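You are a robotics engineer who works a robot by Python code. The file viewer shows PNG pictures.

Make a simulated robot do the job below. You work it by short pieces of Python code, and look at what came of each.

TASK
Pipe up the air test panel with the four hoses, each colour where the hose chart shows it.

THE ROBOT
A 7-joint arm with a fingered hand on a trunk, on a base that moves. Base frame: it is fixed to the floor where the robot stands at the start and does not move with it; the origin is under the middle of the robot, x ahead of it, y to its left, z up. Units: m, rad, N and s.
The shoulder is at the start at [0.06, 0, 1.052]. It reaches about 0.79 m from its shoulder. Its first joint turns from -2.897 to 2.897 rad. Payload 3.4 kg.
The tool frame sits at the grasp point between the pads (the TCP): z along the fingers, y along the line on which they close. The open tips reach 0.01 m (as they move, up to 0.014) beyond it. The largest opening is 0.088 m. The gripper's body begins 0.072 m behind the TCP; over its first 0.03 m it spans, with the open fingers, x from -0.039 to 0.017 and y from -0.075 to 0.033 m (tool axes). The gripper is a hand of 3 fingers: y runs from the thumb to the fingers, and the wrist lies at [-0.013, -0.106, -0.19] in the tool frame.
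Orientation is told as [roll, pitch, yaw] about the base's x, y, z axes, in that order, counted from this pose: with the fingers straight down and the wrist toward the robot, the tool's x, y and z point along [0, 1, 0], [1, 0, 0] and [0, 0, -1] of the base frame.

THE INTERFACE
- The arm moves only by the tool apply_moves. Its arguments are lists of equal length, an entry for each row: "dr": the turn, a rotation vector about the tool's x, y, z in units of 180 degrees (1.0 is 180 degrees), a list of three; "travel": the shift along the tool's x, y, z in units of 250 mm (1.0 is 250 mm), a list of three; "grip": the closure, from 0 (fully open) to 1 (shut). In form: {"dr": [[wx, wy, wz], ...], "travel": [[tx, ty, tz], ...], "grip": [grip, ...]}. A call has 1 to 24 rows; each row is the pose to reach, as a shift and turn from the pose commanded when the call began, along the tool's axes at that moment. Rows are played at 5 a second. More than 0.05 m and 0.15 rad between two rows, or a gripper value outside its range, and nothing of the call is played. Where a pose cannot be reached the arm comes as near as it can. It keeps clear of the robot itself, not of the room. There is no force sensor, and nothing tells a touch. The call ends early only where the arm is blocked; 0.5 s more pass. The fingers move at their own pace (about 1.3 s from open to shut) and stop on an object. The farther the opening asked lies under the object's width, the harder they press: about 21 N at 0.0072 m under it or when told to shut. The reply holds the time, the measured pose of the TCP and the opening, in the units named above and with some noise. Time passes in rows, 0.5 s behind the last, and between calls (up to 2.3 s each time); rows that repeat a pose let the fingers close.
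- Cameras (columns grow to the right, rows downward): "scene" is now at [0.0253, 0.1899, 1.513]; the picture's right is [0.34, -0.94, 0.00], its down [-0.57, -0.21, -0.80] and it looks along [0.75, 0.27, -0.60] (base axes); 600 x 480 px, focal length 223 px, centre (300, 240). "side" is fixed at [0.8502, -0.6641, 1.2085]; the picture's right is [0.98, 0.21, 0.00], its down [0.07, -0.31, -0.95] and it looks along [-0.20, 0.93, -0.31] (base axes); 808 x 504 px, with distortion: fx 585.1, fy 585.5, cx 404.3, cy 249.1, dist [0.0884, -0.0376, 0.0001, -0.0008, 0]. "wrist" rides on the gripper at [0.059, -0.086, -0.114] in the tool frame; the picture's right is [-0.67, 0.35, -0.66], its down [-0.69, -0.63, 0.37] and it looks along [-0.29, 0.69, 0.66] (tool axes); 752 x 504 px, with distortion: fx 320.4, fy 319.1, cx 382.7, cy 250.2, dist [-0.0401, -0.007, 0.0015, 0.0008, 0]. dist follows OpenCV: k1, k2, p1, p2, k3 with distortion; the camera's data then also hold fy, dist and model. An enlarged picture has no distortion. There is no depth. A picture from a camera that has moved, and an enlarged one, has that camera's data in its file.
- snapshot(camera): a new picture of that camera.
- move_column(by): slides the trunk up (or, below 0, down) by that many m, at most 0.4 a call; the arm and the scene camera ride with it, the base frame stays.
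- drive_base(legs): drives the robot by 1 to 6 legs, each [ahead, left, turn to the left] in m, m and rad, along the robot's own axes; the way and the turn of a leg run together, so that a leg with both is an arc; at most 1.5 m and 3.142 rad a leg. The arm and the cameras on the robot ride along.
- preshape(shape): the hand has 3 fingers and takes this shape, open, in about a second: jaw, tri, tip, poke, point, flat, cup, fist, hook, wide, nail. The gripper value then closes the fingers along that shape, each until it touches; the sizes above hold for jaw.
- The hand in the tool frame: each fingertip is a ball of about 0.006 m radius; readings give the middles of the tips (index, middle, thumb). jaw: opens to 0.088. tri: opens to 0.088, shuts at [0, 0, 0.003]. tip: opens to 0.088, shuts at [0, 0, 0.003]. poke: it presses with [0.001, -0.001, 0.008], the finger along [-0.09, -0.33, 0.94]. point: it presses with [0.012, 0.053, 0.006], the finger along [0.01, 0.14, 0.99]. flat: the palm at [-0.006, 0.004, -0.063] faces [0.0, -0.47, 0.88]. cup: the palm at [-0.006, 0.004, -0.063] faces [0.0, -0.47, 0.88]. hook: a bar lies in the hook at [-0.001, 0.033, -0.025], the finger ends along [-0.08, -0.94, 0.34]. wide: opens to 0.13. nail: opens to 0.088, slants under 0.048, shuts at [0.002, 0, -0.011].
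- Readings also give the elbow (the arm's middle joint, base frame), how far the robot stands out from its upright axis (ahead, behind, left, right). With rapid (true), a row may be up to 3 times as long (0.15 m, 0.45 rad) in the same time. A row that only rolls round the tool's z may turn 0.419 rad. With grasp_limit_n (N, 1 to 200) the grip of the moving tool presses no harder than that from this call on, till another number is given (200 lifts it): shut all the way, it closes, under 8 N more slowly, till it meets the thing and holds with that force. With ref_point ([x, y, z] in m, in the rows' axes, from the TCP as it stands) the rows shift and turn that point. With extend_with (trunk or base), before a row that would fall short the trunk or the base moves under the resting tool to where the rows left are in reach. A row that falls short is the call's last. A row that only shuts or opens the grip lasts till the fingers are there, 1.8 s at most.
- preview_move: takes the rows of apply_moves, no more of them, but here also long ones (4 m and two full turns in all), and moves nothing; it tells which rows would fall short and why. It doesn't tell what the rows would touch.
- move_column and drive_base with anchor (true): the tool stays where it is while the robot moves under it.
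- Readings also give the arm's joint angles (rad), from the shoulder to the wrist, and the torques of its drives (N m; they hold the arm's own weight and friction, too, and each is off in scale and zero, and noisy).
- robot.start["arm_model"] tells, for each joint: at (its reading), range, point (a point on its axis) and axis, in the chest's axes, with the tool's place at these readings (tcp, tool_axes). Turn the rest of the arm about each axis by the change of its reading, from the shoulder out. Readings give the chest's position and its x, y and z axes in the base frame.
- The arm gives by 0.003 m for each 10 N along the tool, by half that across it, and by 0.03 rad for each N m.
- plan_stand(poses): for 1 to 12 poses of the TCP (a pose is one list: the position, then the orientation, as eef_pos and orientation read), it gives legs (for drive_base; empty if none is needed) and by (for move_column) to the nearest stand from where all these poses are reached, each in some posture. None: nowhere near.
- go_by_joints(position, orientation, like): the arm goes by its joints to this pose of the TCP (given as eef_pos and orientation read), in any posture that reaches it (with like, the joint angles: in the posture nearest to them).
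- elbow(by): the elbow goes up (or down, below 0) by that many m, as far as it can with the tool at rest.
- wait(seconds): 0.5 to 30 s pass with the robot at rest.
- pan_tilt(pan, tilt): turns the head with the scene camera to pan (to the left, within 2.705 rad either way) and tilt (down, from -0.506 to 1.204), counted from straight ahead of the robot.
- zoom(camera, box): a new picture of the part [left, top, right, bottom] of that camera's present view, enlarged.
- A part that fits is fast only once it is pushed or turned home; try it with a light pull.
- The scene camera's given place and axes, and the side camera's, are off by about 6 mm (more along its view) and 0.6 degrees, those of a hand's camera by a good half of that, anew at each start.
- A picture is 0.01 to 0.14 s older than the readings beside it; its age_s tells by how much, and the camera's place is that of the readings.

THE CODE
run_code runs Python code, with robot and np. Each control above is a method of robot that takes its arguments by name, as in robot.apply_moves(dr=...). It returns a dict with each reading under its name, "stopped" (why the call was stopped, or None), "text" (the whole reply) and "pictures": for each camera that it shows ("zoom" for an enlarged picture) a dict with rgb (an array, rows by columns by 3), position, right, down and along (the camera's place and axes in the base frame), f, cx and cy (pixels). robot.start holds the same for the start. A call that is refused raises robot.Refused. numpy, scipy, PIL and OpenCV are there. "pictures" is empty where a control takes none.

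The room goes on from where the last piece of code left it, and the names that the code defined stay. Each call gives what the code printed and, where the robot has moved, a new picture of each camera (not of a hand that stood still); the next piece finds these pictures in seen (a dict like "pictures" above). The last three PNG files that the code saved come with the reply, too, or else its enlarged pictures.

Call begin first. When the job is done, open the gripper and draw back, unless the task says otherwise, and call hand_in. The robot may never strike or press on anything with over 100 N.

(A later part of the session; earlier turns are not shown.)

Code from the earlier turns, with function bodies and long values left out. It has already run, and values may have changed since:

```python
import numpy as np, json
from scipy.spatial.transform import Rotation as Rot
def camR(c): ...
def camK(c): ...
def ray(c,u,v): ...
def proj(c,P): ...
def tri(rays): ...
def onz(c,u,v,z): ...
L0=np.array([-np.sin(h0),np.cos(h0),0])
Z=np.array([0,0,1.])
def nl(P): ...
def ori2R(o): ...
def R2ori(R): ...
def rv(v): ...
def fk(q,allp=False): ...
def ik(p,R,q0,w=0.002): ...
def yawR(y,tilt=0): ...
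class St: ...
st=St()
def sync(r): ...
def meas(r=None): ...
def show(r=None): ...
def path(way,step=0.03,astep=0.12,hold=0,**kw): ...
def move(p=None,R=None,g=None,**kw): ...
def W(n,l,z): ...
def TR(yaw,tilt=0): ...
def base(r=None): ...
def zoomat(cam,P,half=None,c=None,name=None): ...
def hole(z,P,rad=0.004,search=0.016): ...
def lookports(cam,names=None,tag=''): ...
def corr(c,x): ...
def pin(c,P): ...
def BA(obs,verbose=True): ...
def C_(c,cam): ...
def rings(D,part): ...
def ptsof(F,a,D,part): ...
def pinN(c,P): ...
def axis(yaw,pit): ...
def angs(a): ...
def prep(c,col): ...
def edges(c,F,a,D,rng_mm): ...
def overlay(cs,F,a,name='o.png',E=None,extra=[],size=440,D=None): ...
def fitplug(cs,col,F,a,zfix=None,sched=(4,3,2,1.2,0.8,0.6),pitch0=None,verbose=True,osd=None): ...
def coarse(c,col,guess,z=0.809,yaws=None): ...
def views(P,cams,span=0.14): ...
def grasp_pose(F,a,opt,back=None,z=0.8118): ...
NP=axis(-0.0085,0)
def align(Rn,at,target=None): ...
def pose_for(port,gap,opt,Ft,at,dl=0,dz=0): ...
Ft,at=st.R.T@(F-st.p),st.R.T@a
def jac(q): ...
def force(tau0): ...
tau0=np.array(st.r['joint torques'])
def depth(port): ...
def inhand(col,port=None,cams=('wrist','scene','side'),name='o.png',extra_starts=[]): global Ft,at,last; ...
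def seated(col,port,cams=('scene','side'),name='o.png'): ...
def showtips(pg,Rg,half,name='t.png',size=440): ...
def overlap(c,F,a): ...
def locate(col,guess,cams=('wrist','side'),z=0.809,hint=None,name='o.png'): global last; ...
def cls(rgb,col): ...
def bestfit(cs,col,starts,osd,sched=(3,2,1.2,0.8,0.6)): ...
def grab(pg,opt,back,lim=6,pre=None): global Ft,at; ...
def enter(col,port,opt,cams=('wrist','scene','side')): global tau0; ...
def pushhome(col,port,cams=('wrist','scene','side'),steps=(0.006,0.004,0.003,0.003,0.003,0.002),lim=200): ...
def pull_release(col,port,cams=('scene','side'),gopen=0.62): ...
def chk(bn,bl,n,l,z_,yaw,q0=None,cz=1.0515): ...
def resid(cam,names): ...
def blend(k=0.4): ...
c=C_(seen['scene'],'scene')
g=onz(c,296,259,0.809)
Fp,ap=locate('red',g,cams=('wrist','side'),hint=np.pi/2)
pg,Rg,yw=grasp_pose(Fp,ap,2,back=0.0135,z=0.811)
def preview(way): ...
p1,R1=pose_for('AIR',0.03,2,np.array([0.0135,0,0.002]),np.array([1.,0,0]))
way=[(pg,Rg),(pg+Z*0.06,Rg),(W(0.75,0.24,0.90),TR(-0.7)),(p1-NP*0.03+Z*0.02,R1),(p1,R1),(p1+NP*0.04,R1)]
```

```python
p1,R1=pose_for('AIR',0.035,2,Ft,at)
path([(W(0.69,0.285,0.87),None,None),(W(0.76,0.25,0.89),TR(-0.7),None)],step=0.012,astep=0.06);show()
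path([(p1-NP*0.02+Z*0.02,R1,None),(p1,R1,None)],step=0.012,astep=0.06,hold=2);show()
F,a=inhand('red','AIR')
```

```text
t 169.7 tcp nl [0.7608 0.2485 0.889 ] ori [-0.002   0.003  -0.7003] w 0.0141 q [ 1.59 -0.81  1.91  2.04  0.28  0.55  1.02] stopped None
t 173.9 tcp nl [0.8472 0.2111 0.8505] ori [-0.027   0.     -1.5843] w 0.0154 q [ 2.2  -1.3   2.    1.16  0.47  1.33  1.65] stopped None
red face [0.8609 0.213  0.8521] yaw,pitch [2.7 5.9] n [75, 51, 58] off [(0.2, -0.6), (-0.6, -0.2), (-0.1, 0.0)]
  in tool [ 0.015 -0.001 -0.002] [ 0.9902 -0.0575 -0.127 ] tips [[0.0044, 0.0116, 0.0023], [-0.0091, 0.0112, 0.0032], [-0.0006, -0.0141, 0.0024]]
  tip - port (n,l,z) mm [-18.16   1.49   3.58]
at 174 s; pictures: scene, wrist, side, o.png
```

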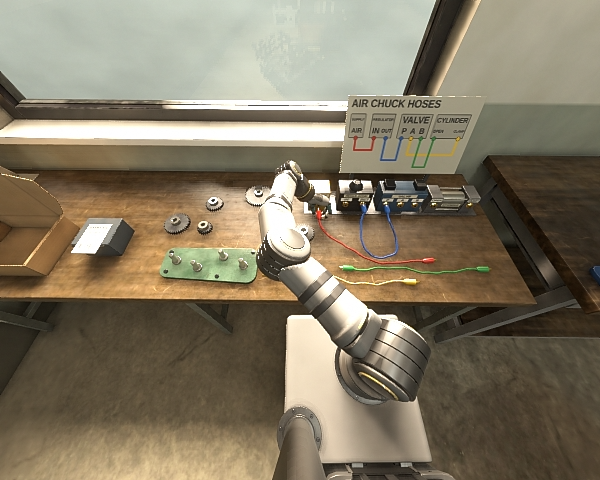

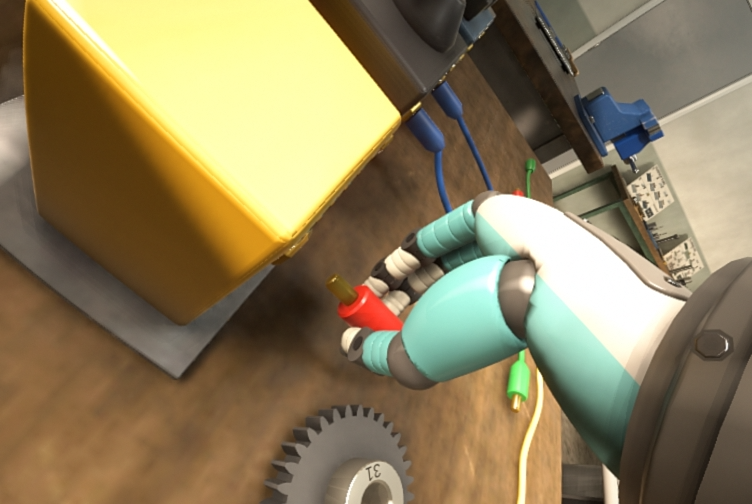

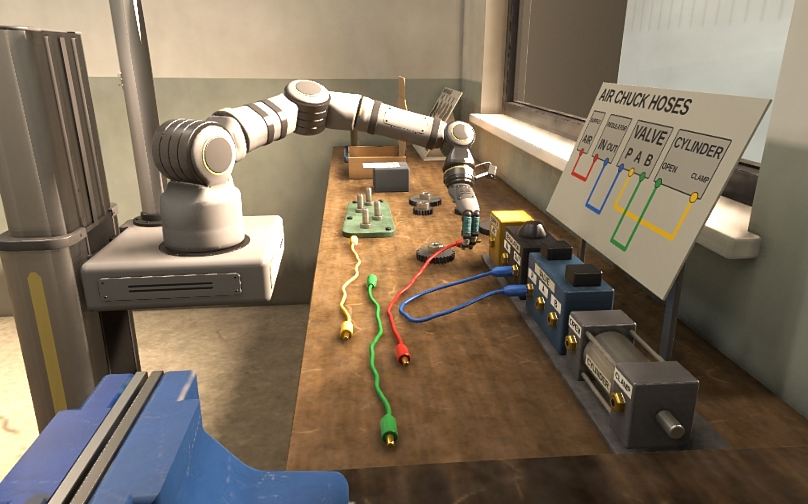

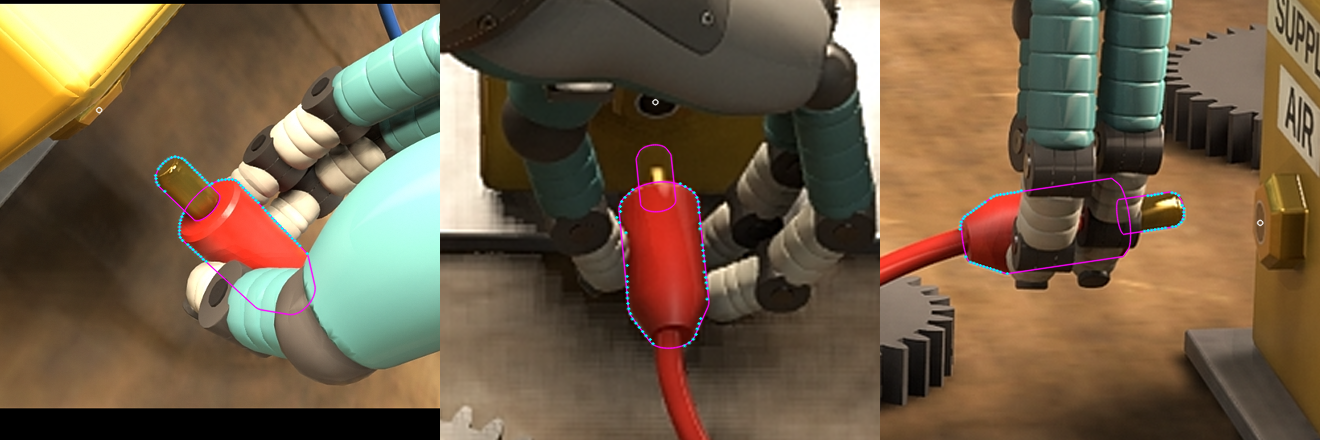

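```python
p1,R1=pose_for('AIR',0.0185,2,Ft,at)
r=preview([(p1,R1),(p1+NP*0.035,R1)])
assert r['text'].startswith('every')
enter('red','AIR',2);show()
```

```text
would fall short: row 2 (row 2: joint 2 at its end (1 is at the shoulder); short by 0.01 m and 0.0 rad; no clear posture reaches the last pose from here; it does with the base 0.1 m ahead and 0.0 to the left; it does with the tool turned by [0.454, -0.262, -0.052] rad about the base axes; with extend_with the robot looks for a place from which the rows are in reach)
fingertips at the last pose, as now bent (base frame): [[0.794, 0.465, 0.845], [0.781, 0.461, 0.846], [0.783, 0.488, 0.846]]
Traceback (most recent call last):
  File "code47", line 4, in <module>
    assert r['text'].startswith('every')
           ~~~~~~~~~~~~~~~~~~~~^^^^^^^^^
AssertionError
at 174 s; pictures: scene, wrist, side
```

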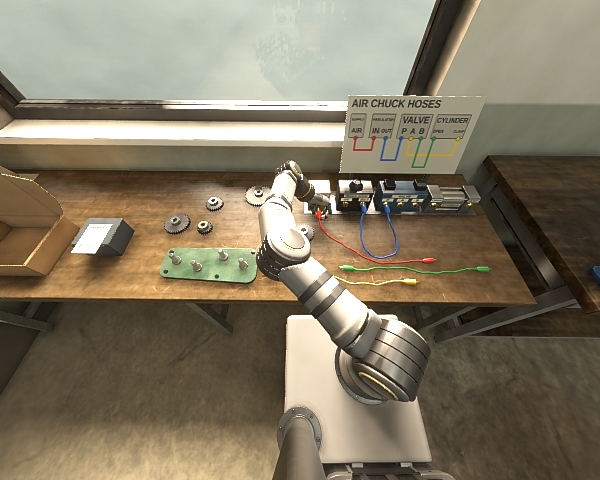

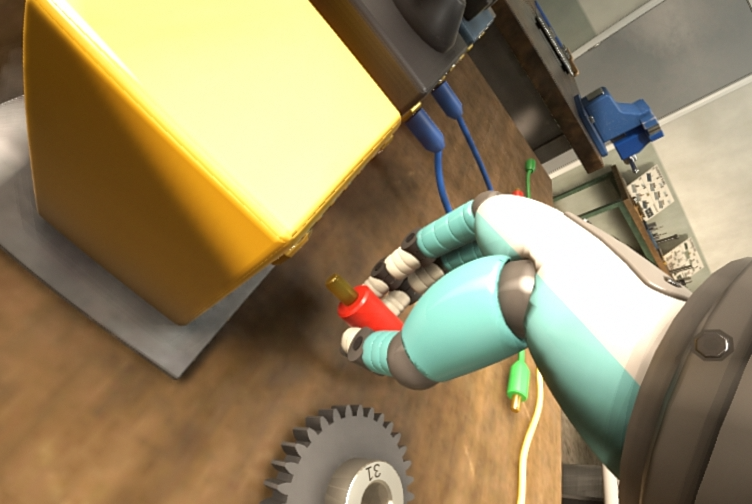

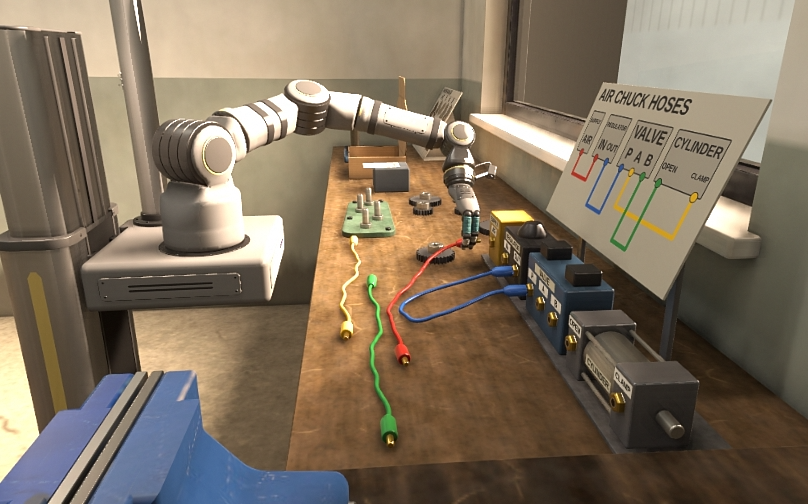

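```python
move(st.p-NP*0.01,step=0.005)
r=robot.drive_base(legs=[[0.022,0.14,0]],anchor=True); sync(r); print(base()); show()
F,a=inhand('red','AIR')
p1,R1=pose_for('AIR',0.0185,2,Ft,at)
r=preview([(p1,R1),(p1+NP*0.04,R1)])
```

```text
[0.3218 0.267  0.0107]
t 178.2 tcp nl [0.8374 0.2102 0.8487] ori [-0.024   0.     -1.5843] w 0.0134 q [ 2.25 -1.18  1.97  1.58  0.46  0.99  1.38] stopped None
red face [0.8515 0.2105 0.851 ] yaw,pitch [-0.1  3.2] n [79, 65, 62] off [(0.5, -0.6), (-0.7, -0.5), (-0.1, 0.0)]
  in tool [ 0.014  -0.0005 -0.0026] [ 0.9967 -0.0124 -0.0804] tips [[0.005, 0.0114, 0.0035], [-0.0091, 0.0112, 0.0032], [0.0006, -0.0131, 0.0017]]
  tip - port (n,l,z) mm [-27.51  -1.8    1.81]
every row is in reach
fingertips at the last pose, as now bent (base frame): [[0.799, 0.467, 0.844], [0.786, 0.462, 0.846], [0.789, 0.489, 0.846]]
at 178 s; pictures: scene, wrist, side, o.png
```

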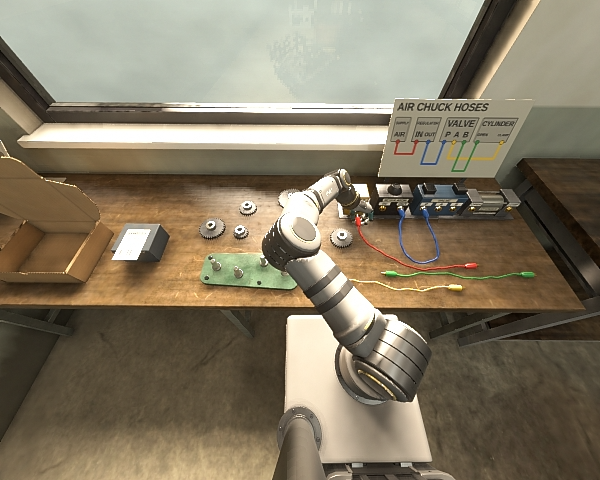

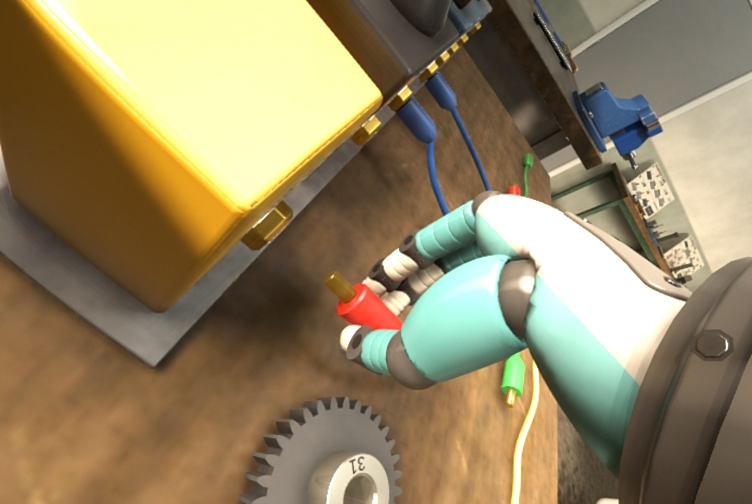

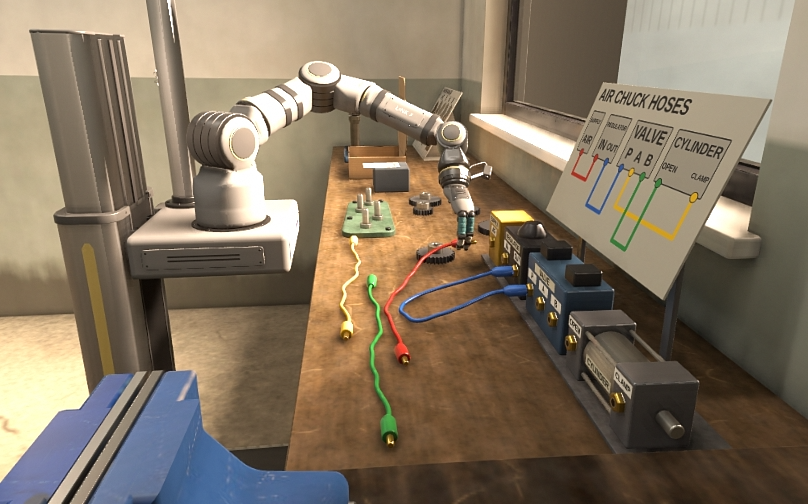

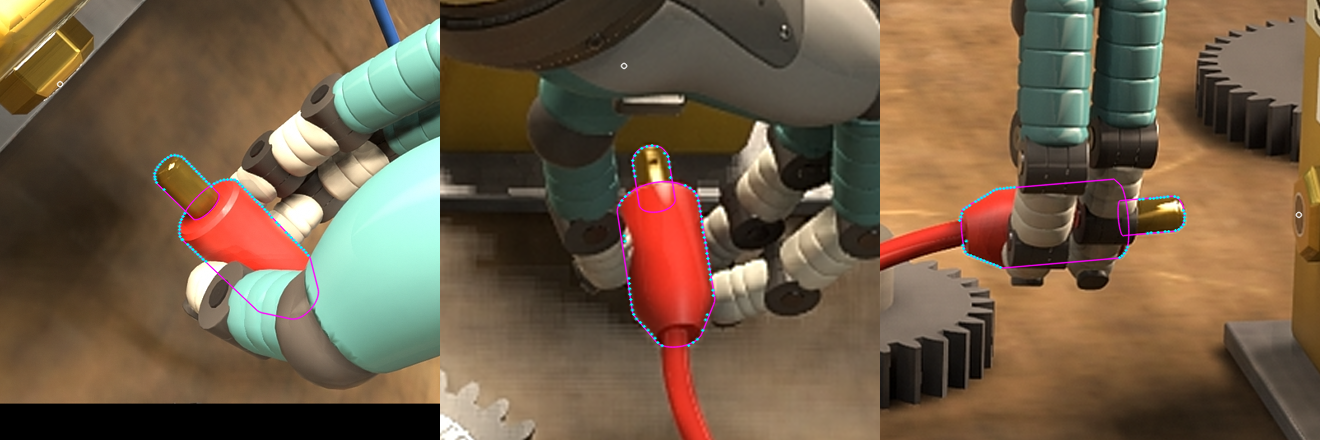

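```python
enter('red','AIR',2);show()
```

```text
red face [0.8744 0.2127 0.8504] yaw,pitch [0.1 0.2] n [57, 57, 55] off [(-0.6, -0.4), (0.0, -0.3), (-0.1, -0.0)]
  in tool [ 0.0139 -0.0009 -0.003 ] [ 0.9963 -0.0224 -0.0835] tips [[0.0046, 0.0091, 0.0035], [-0.0091, 0.0112, 0.0032], [0.0006, -0.0131, 0.0017]]
  tip - port (n,l,z) mm [-4.59  0.61  0.46]
red face [0.8754 0.2118 0.8501] yaw,pitch [-0.5  0.2] n [50, 57, 59] off [(-0.1, -1.5), (-0.7, -0.2), (-0.2, 0.0)]
  in tool [ 0.0148 -0.0005 -0.0032] [ 0.996  -0.0229 -0.0868] tips [[0.0046, 0.0091, 0.0035], [-0.0091, 0.0112, 0.0032], [0.0006, -0.0131, 0.0017]]
  tip - port (n,l,z) mm [-3.58 -0.42  0.19]
force [0.1 0.2 0.1]
red face [0.8812 0.2127 0.849 ] yaw,pitch [-0.4 -0.1] n [23, 51, 46] off [(0.1, -0.1), (-0.1, -0.3), (-0.1, 0.0)]
  in tool [ 0.014  -0.0011 -0.0023] [ 0.9963 -0.024  -0.0822] tips [[0.0046, 0.0091, 0.0035], [-0.0091, 0.0112, 0.0032], [0.0006, -0.0131, 0.0017]]
  tip - port (n,l,z) mm [ 2.19  0.6  -0.95]
t 181.3 tcp nl [0.8659 0.2104 0.8477] ori [-0.083   0.001  -1.5963] w 0.0134 q [ 2.39 -1.25  2.    1.33  0.45  1.15  1.39] stopped None
at 181 s; pictures: scene, wrist, side, a.png, b.png
```

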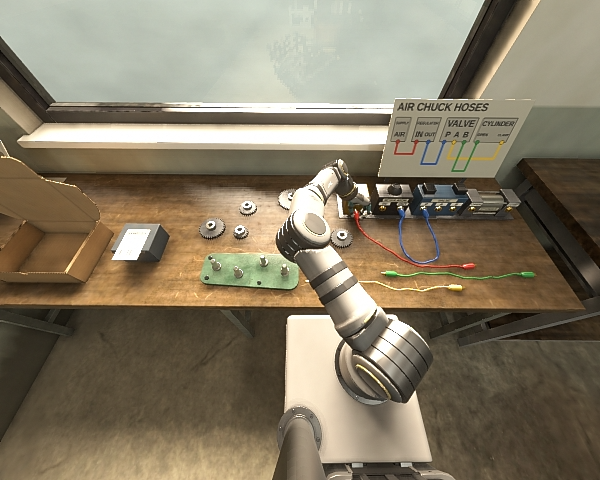

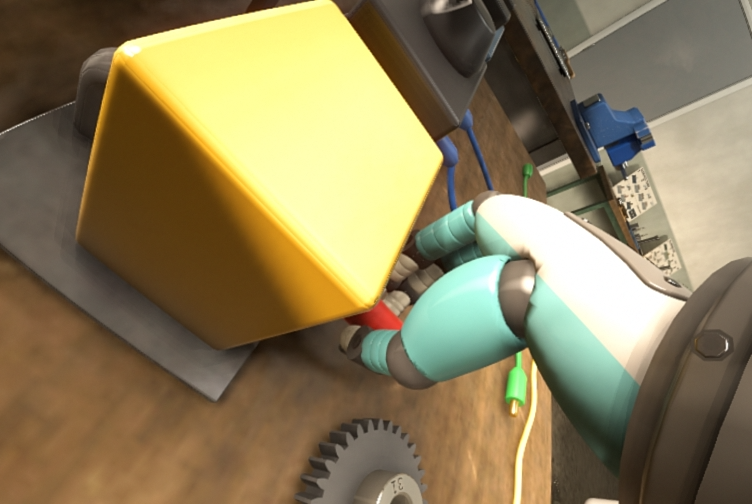

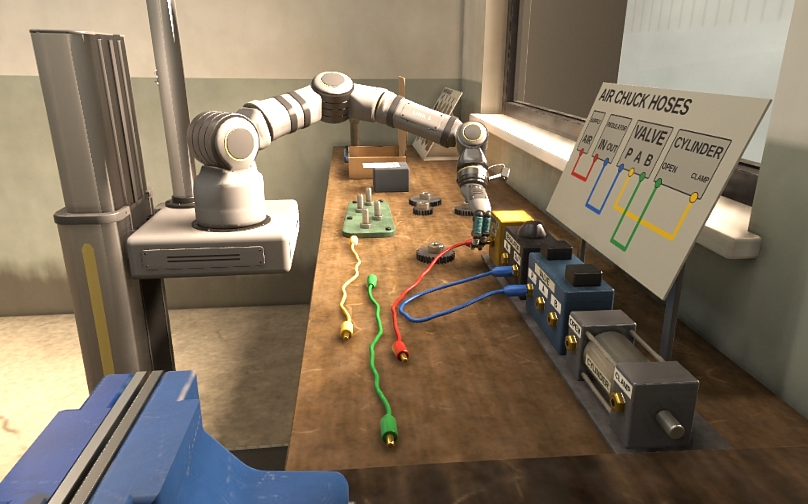

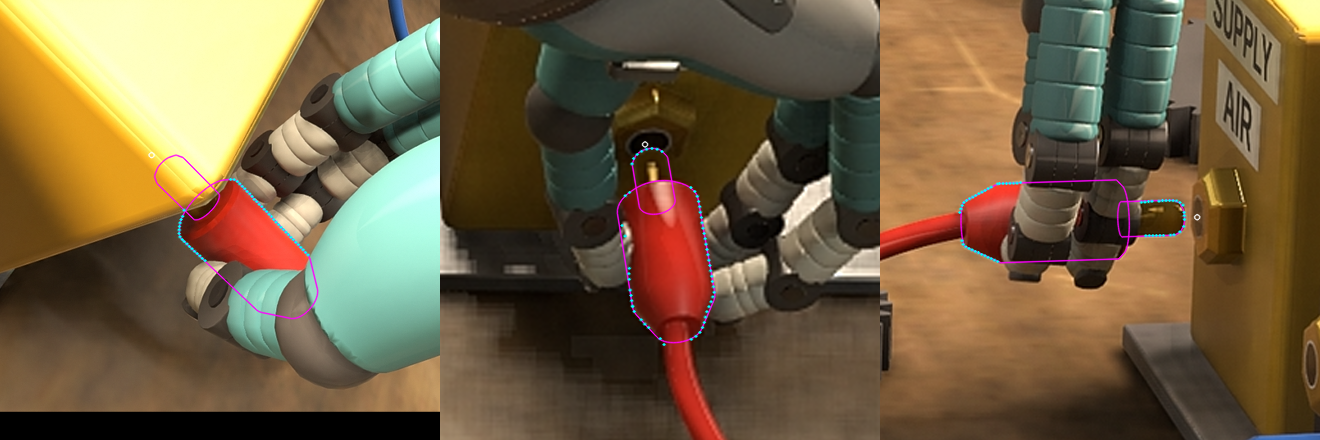

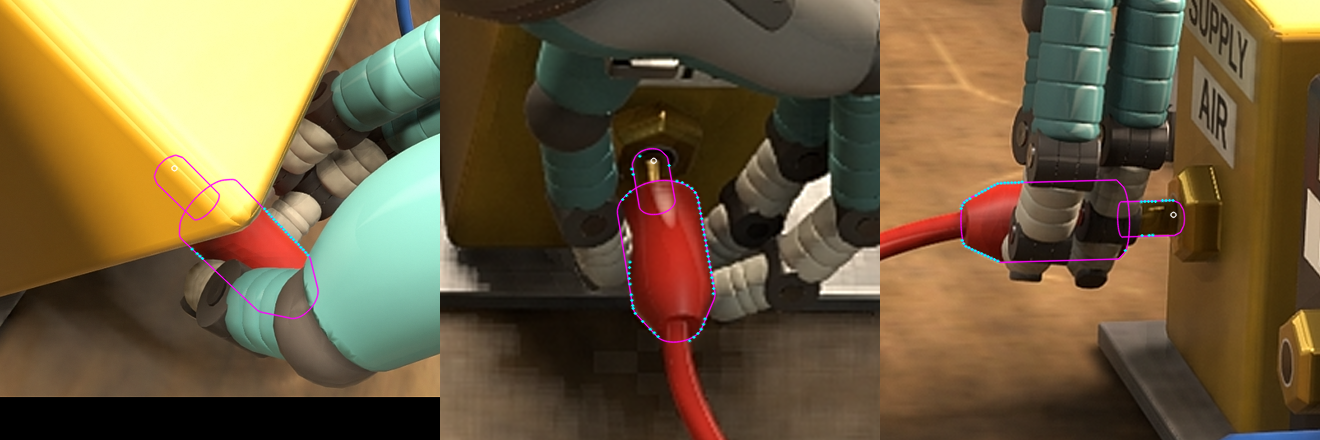

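```python
move(st.p+NP*0.004+Z*0.0005,step=0.002,hold=1);print(force(tau0))
F,a=inhand('red','AIR',cams=('scene','side'),name='a.png')
r=move(g=1.0,hold=1,grasp_limit_n=14);print(r['gripper_width'],force(tau0))
F,a=inhand('red','AIR',cams=('scene','side'),name='b.png')
move(st.p+NP*0.005,step=0.002,hold=1);print(force(tau0))
F,a=inhand('red','AIR',cams=('scene','side'),name='c.png')
```

```text
[2.8 1.4 1.6]
red face [0.883  0.2127 0.8496] yaw,pitch [-2.4  1.1] n [43, 51] off [(0.0, -0.3), (-0.0, 0.0)]
  in tool [ 0.0119 -0.001  -0.0022] [ 0.9946  0.0102 -0.1032] tips [[0.0052, 0.0091, 0.0028], [-0.0088, 0.012, 0.0018], [-0.0001, -0.0134, 0.0018]]
  tip - port (n,l,z) mm [ 4.03  0.08 -0.07]
0.0125 [2.6 2.  2.2]
red face [0.8832 0.2124 0.8497] yaw,pitch [-1.4  0.2] n [57, 46] off [(0.0, -0.4), (-0.1, 0.0)]
  in tool [ 0.012  -0.0007 -0.0023] [ 0.9961 -0.0073 -0.0876] tips [[0.0052, 0.0101, 0.0032], [-0.0089, 0.0112, 0.0021], [-0.0006, -0.0121, 0.0026]]
  tip - port (n,l,z) mm [ 4.19  0.03 -0.19]
[4.8 1.2 2.1]
red face [0.8866 0.2116 0.8487] yaw,pitch [-0.5 -1.4] n [47, 41] off [(0.0, -0.2), (-0.0, 0.0)]
  in tool [ 0.0106  0.0001 -0.0012] [ 0.9979 -0.0229 -0.0599] tips [[0.005, 0.0093, 0.0031], [-0.0089, 0.0112, 0.0021], [-0.0006, -0.0121, 0.0026]]
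  tip - port (n,l,z) mm [ 7.65 -0.5  -1.55]
at 184 s; pictures: scene, wrist, side, a.png, b.png, c.png
```

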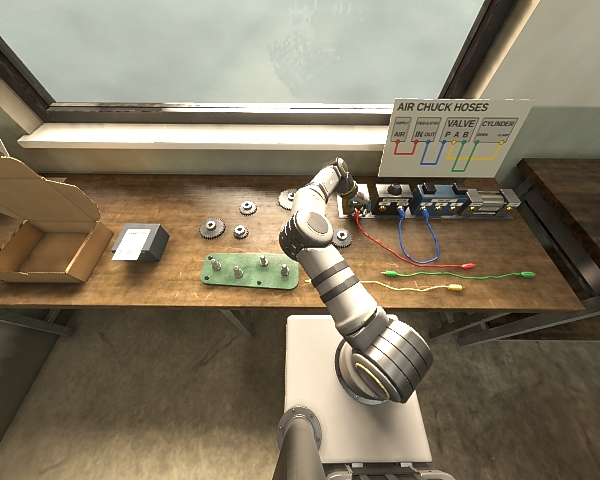

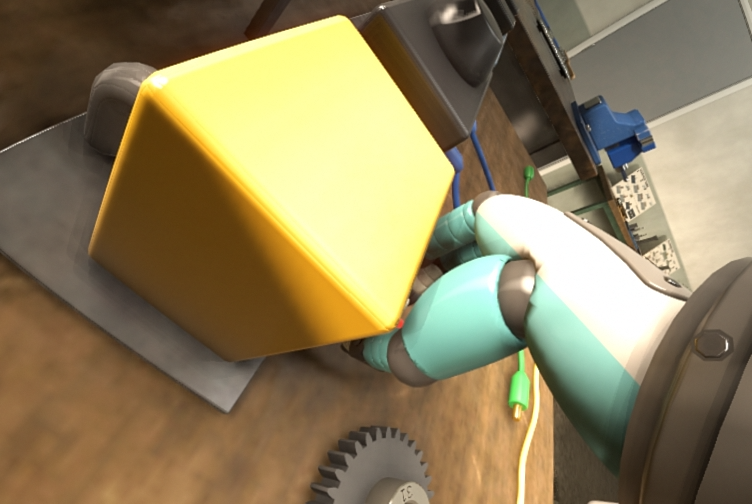

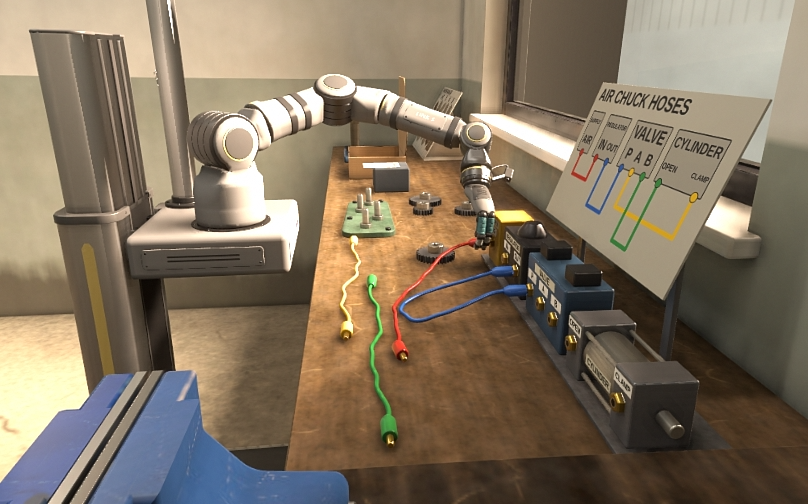

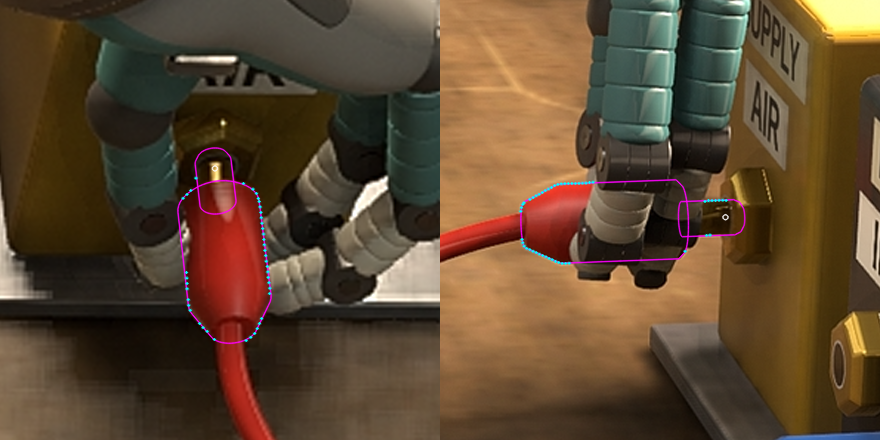

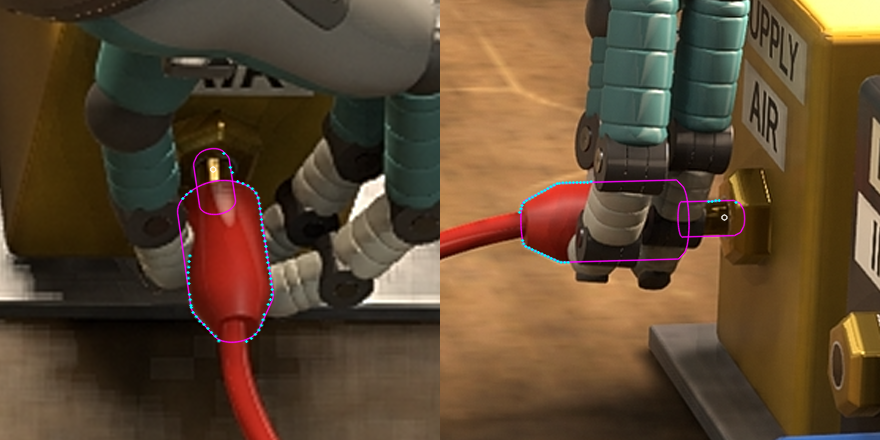

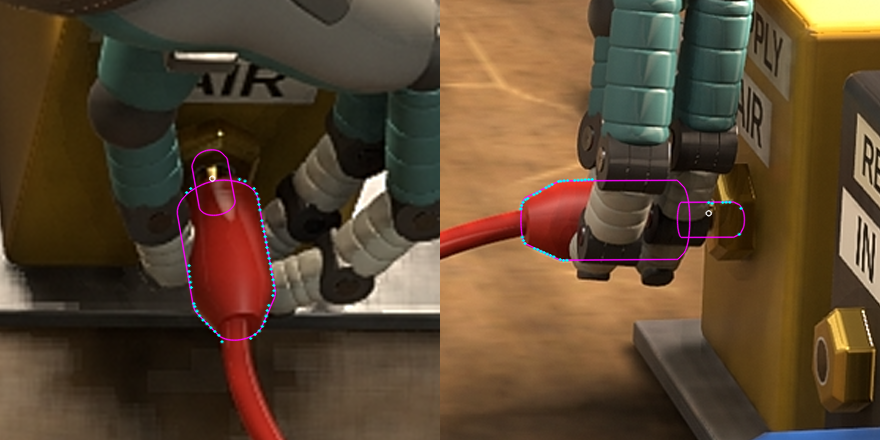

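```python
move(st.p+Z*0.0007)
pushhome('red','AIR',cams=('scene','side'),steps=(0.004,0.003,0.003,0.002,0.002),lim=18)
```

```text
force [9.1 1.4 2.8]
red face [0.8879 0.2121 0.8499] yaw,pitch [1.1 1.9] n [49, 43] off [(0.0, -0.4), (-0.1, 0.0)]
  in tool [ 0.0078 -0.0004 -0.0014] [ 0.9919 -0.0496 -0.1167] tips [[0.0051, 0.0092, 0.003], [-0.0089, 0.0115, 0.0035], [-0.0006, -0.0121, 0.0026]]
  tip - port (n,l,z) mm [8.91 0.4  0.39]
force [10.8  0.4  3.4]
red face [0.8888 0.2125 0.8501] yaw,pitch [-1.1  0.6] n [49, 44] off [(0.0, -0.5), (-0.1, 0.0)]
  in tool [ 0.0057 -0.0007 -0.0014] [ 0.9954 -0.0122 -0.0947] tips [[0.003, 0.0094, 0.003], [-0.0099, 0.0112, 0.003], [-0.0004, -0.0111, 0.002]]
  tip - port (n,l,z) mm [9.78 0.27 0.3 ]
force [16.4  1.3  4.3]
red face [0.8895 0.2122 0.8503] yaw,pitch [1.1 1.2] n [52, 43] off [(0.0, -0.5), (-0.1, 0.0)]
  in tool [ 0.0034 -0.0004 -0.0015] [ 0.9933 -0.0495 -0.104 ] tips [[0.0056, 0.009, 0.0028], [-0.0099, 0.0112, 0.003], [-0.0004, -0.0111, 0.002]]
  tip - port (n,l,z) mm [10.46  0.52  0.67]
force [16.3  1.5  6.8]
red face [0.89   0.2118 0.85  ] yaw,pitch [ 2.2 -0.7] n [46, 50] off [(0.0, -0.5), (-0.1, 0.0)]
  in tool [ 0.0019  0.0001 -0.0011] [ 0.995  -0.0695 -0.0718] tips [[0.0056, 0.009, 0.0028], [-0.0099, 0.0112, 0.003], [-0.0032, -0.0098, 0.0028]]
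  tip - port (n,l,z) mm [10.96  0.36 -0.07]
force [20.8  1.4  7.3]
red face [0.89   0.2118 0.8502] yaw,pitch [ 2.4 -0.9] n [53, 47] off [(0.0, -0.6), (-0.1, 0.1)]
  in tool [-0.      0.0001 -0.0011] [ 0.995  -0.0728 -0.0683] tips [[0.0056, 0.009, 0.0028], [-0.0099, 0.0112, 0.003], [-0.004, -0.0105, 0.0018]]
  tip - port (n,l,z) mm [11.03  0.39  0.08]
at 188 s; pictures: scene, wrist, side, a.png, b.png, c.png
```

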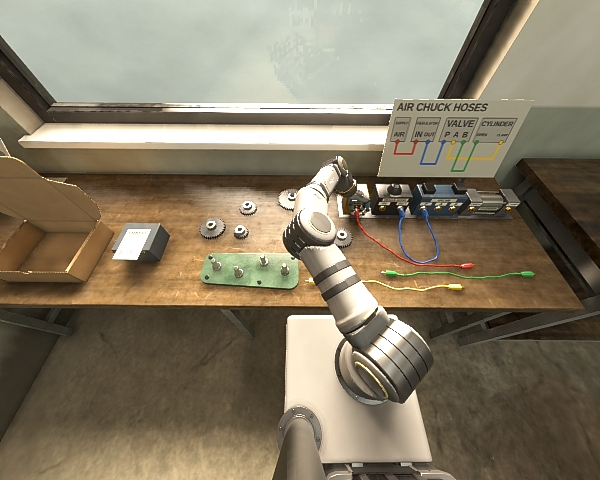

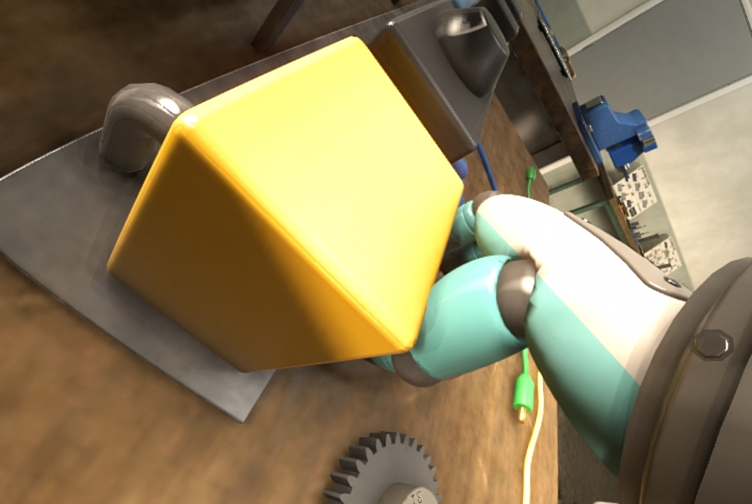

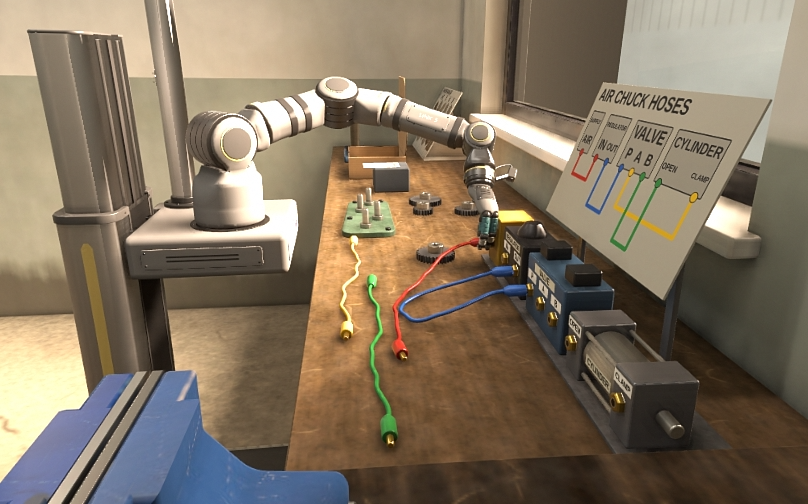

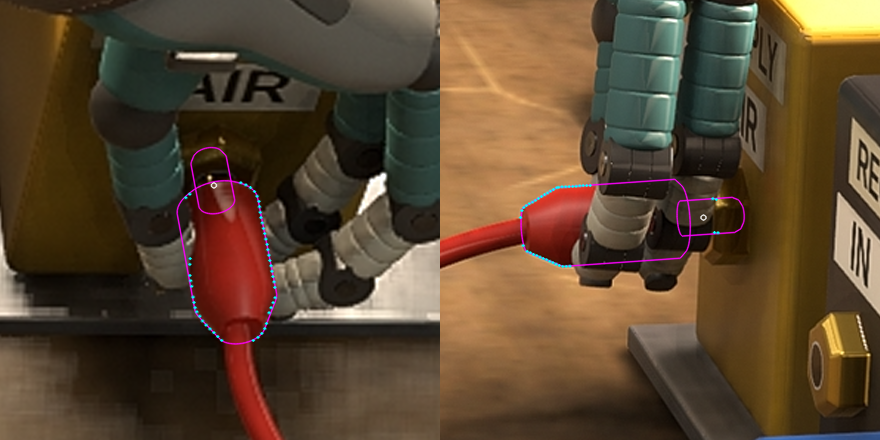

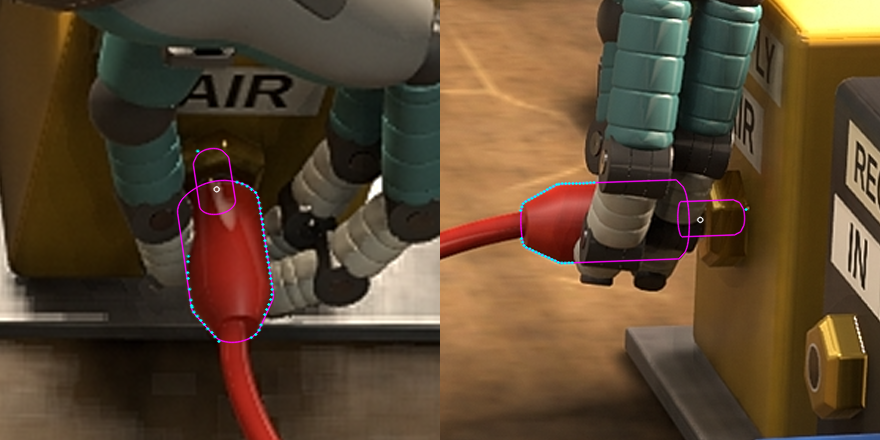

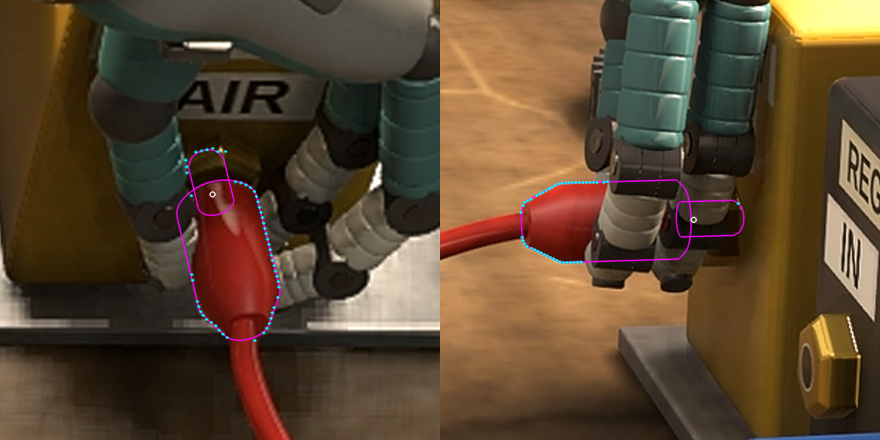

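```python
move(st.p-NP*0.008,step=0.002,hold=1);print(force(tau0))
r=move(g=0.66,hold=1);print(r['fingertips'])
seated('red','AIR',name='a.png')
Ft0,at0=np.array([0.0175,0,0.0028]),np.array([1.,0,0])
p1,R1=pose_for('AIR',0.005,2,Ft0,at0)
move(p1,R1,step=0.004,astep=0.03,hold=1);show();blend()
Ft,at=Ft0,at0
F,a=inhand('red','AIR',cams=('scene','side'),name='b.png')
```

```text
[5.4 3.3 6.1]
[[0.0048, 0.0203, 0.0039], [-0.0096, 0.021, 0.0025], [0.0003, -0.0237, 0.003]]
red face [0.8902 0.2119 0.8503] yaw,pitch [ 0.7 -1.1] n [62, 53] off [(0.1, -0.5), (-0.1, 0.0)]
   AIR face - port mm [-2.83 -0.17  0.38]
t 192.6 tcp nl [0.8688 0.2123 0.853 ] ori [-0.005  -0.001  -1.5823] w 0.0286 q [ 2.33 -1.23  1.97  1.42  0.48  1.05  1.4 ] stopped None
red face [0.8901 0.212  0.8502] yaw,pitch [ 1.  -1.5] n [55, 34] off [(0.1, -0.4), (-0.1, 0.0)]
  in tool [0.0203 0.0001 0.0026] [ 0.9993 -0.0277  0.0248] tips [[0.0048, 0.0203, 0.0039], [-0.0096, 0.021, 0.0025], [0.0003, -0.0215, 0.0026]]
  tip - port (n,l,z) mm [11.13  0.26 -0.11]
at 193 s; pictures: scene, wrist, side, a.png, b.png
```

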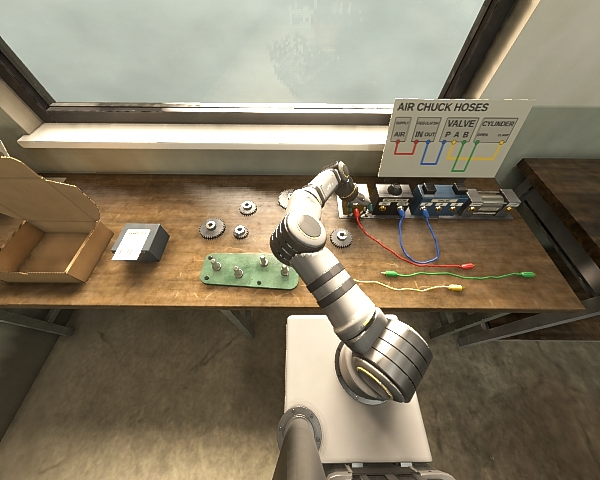

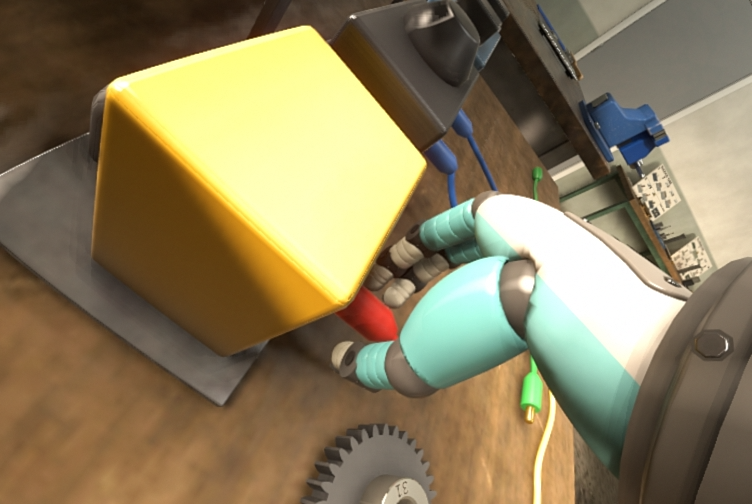

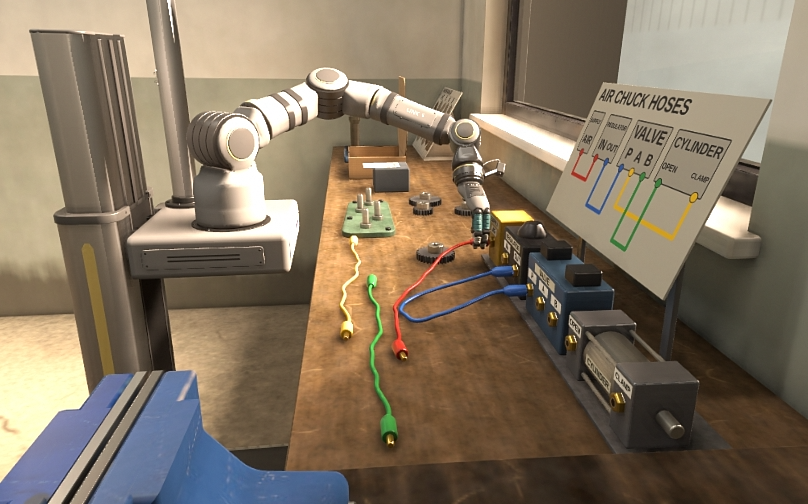

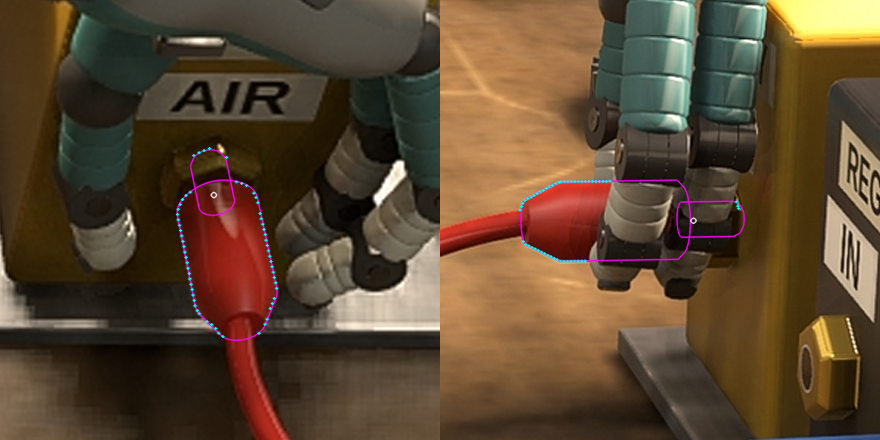

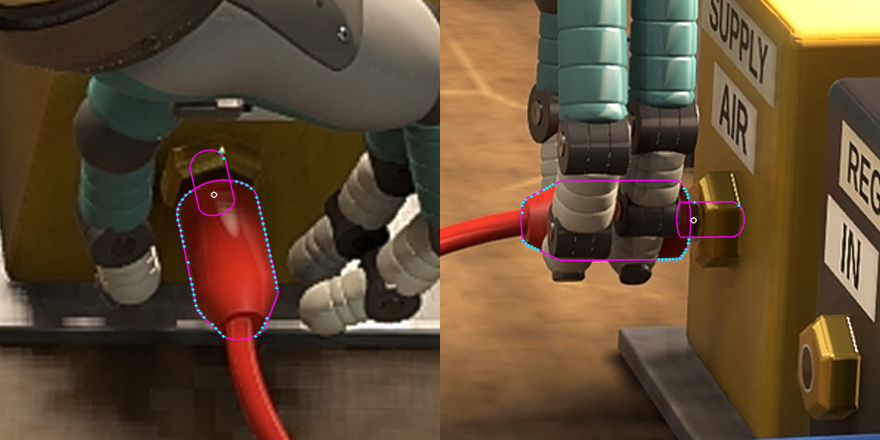

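```python
move(st.p+NP*0.002,step=0.002,hold=1);tau0=np.array(st.r['joint torques'])
r=move(g=1.0,hold=2,grasp_limit_n=6)
r=move(g=1.0,hold=1,grasp_limit_n=200);print(r['gripper_width'],force(tau0))
Ft=Ft-np.array([0.002,0,0])
F,a=inhand('red','AIR',cams=('scene','side'),name='a.png')
pushhome('red','AIR',cams=('scene','side'),steps=(0.004,0.003,0.002,0.002,0.002))
```

```text
0.0114 [-2.3  1.5  4.9]
red face [0.8901 0.2124 0.8505] yaw,pitch [-0.9 -2.2] n [41, 51] off [(0.0, -0.6), (-0.1, 0.1)]
  in tool [ 0.0183 -0.0003  0.0023] [0.9993 0.0068 0.0364] tips [[0.0017, 0.0114, 0.0026], [-0.01, 0.0117, 0.0036], [-0.0004, -0.0115, 0.0023]]
  tip - port (n,l,z) mm [11.13  0.2   0.01]
force [ 5.2 -0.4  5. ]
red face [0.8901 0.2123 0.8504] yaw,pitch [-0.6 -2.5] n [45, 50] off [(0.1, -0.3), (-0.1, 0.0)]
  in tool [ 0.0143 -0.0002  0.0024] [0.9991 0.0012 0.042 ] tips [[0.0017, 0.0114, 0.0026], [-0.01, 0.0117, 0.0036], [-0.0028, -0.0109, 0.0021]]
  tip - port (n,l,z) mm [11.12  0.15 -0.1 ]
force [8.9 0.2 5.3]
red face [0.8901 0.212  0.8505] yaw,pitch [-0.  -2.5] n [46, 50] off [(0.0, -0.4), (-0.1, 0.0)]
  in tool [0.0113 0.0001 0.0024] [ 0.9991 -0.0092  0.0422] tips [[0.0017, 0.0114, 0.0026], [-0.01, 0.0117, 0.0036], [-0.0032, -0.0114, 0.0018]]
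  tip - port (n,l,z) mm [11.09 -0.01 -0.09]
force [12.3  0.9  8.7]
red face [0.8906 0.2122 0.8503] yaw,pitch [ 2.1 -2.3] n [51, 38] off [(0.0, -0.7), (-0.1, 0.1)]
  in tool [ 0.0098 -0.0001  0.0025] [ 0.9981 -0.0471  0.0386] tips [[0.0064, 0.0096, 0.0044], [-0.0099, 0.0122, 0.003], [-0.0041, -0.0115, 0.0017]]
  tip - port (n,l,z) mm [11.59  0.79 -0.19]
force [16.2 -0.8  8.2]
red face [0.8905 0.2119 0.85  ] yaw,pitch [ 2.3 -3.1] n [51, 34] off [(0.0, -0.6), (-0.1, 0.1)]
  in tool [0.0078 0.0002 0.0029] [ 0.9974 -0.0496  0.0514] tips [[0.0064, 0.0105, 0.0032], [-0.0099, 0.0122, 0.003], [-0.0055, -0.0112, 0.0014]]
  tip - port (n,l,z) mm [11.53  0.49 -0.71]
force [19.2  0.   9.8]
red face [0.8906 0.2117 0.8501] yaw,pitch [ 2.4 -3.1] n [48, 37] off [(0.0, -0.5), (-0.1, 0.1)]
  in tool [0.0058 0.0004 0.0028] [ 0.9974 -0.051   0.0515] tips [[0.0069, 0.0099, 0.0038], [-0.0099, 0.0122, 0.003], [-0.0061, -0.0107, 0.0011]]
  tip - port (n,l,z) mm [11.6   0.33 -0.61]
at 199 s; pictures: scene, wrist, side, a.png, b.png, c.png
```

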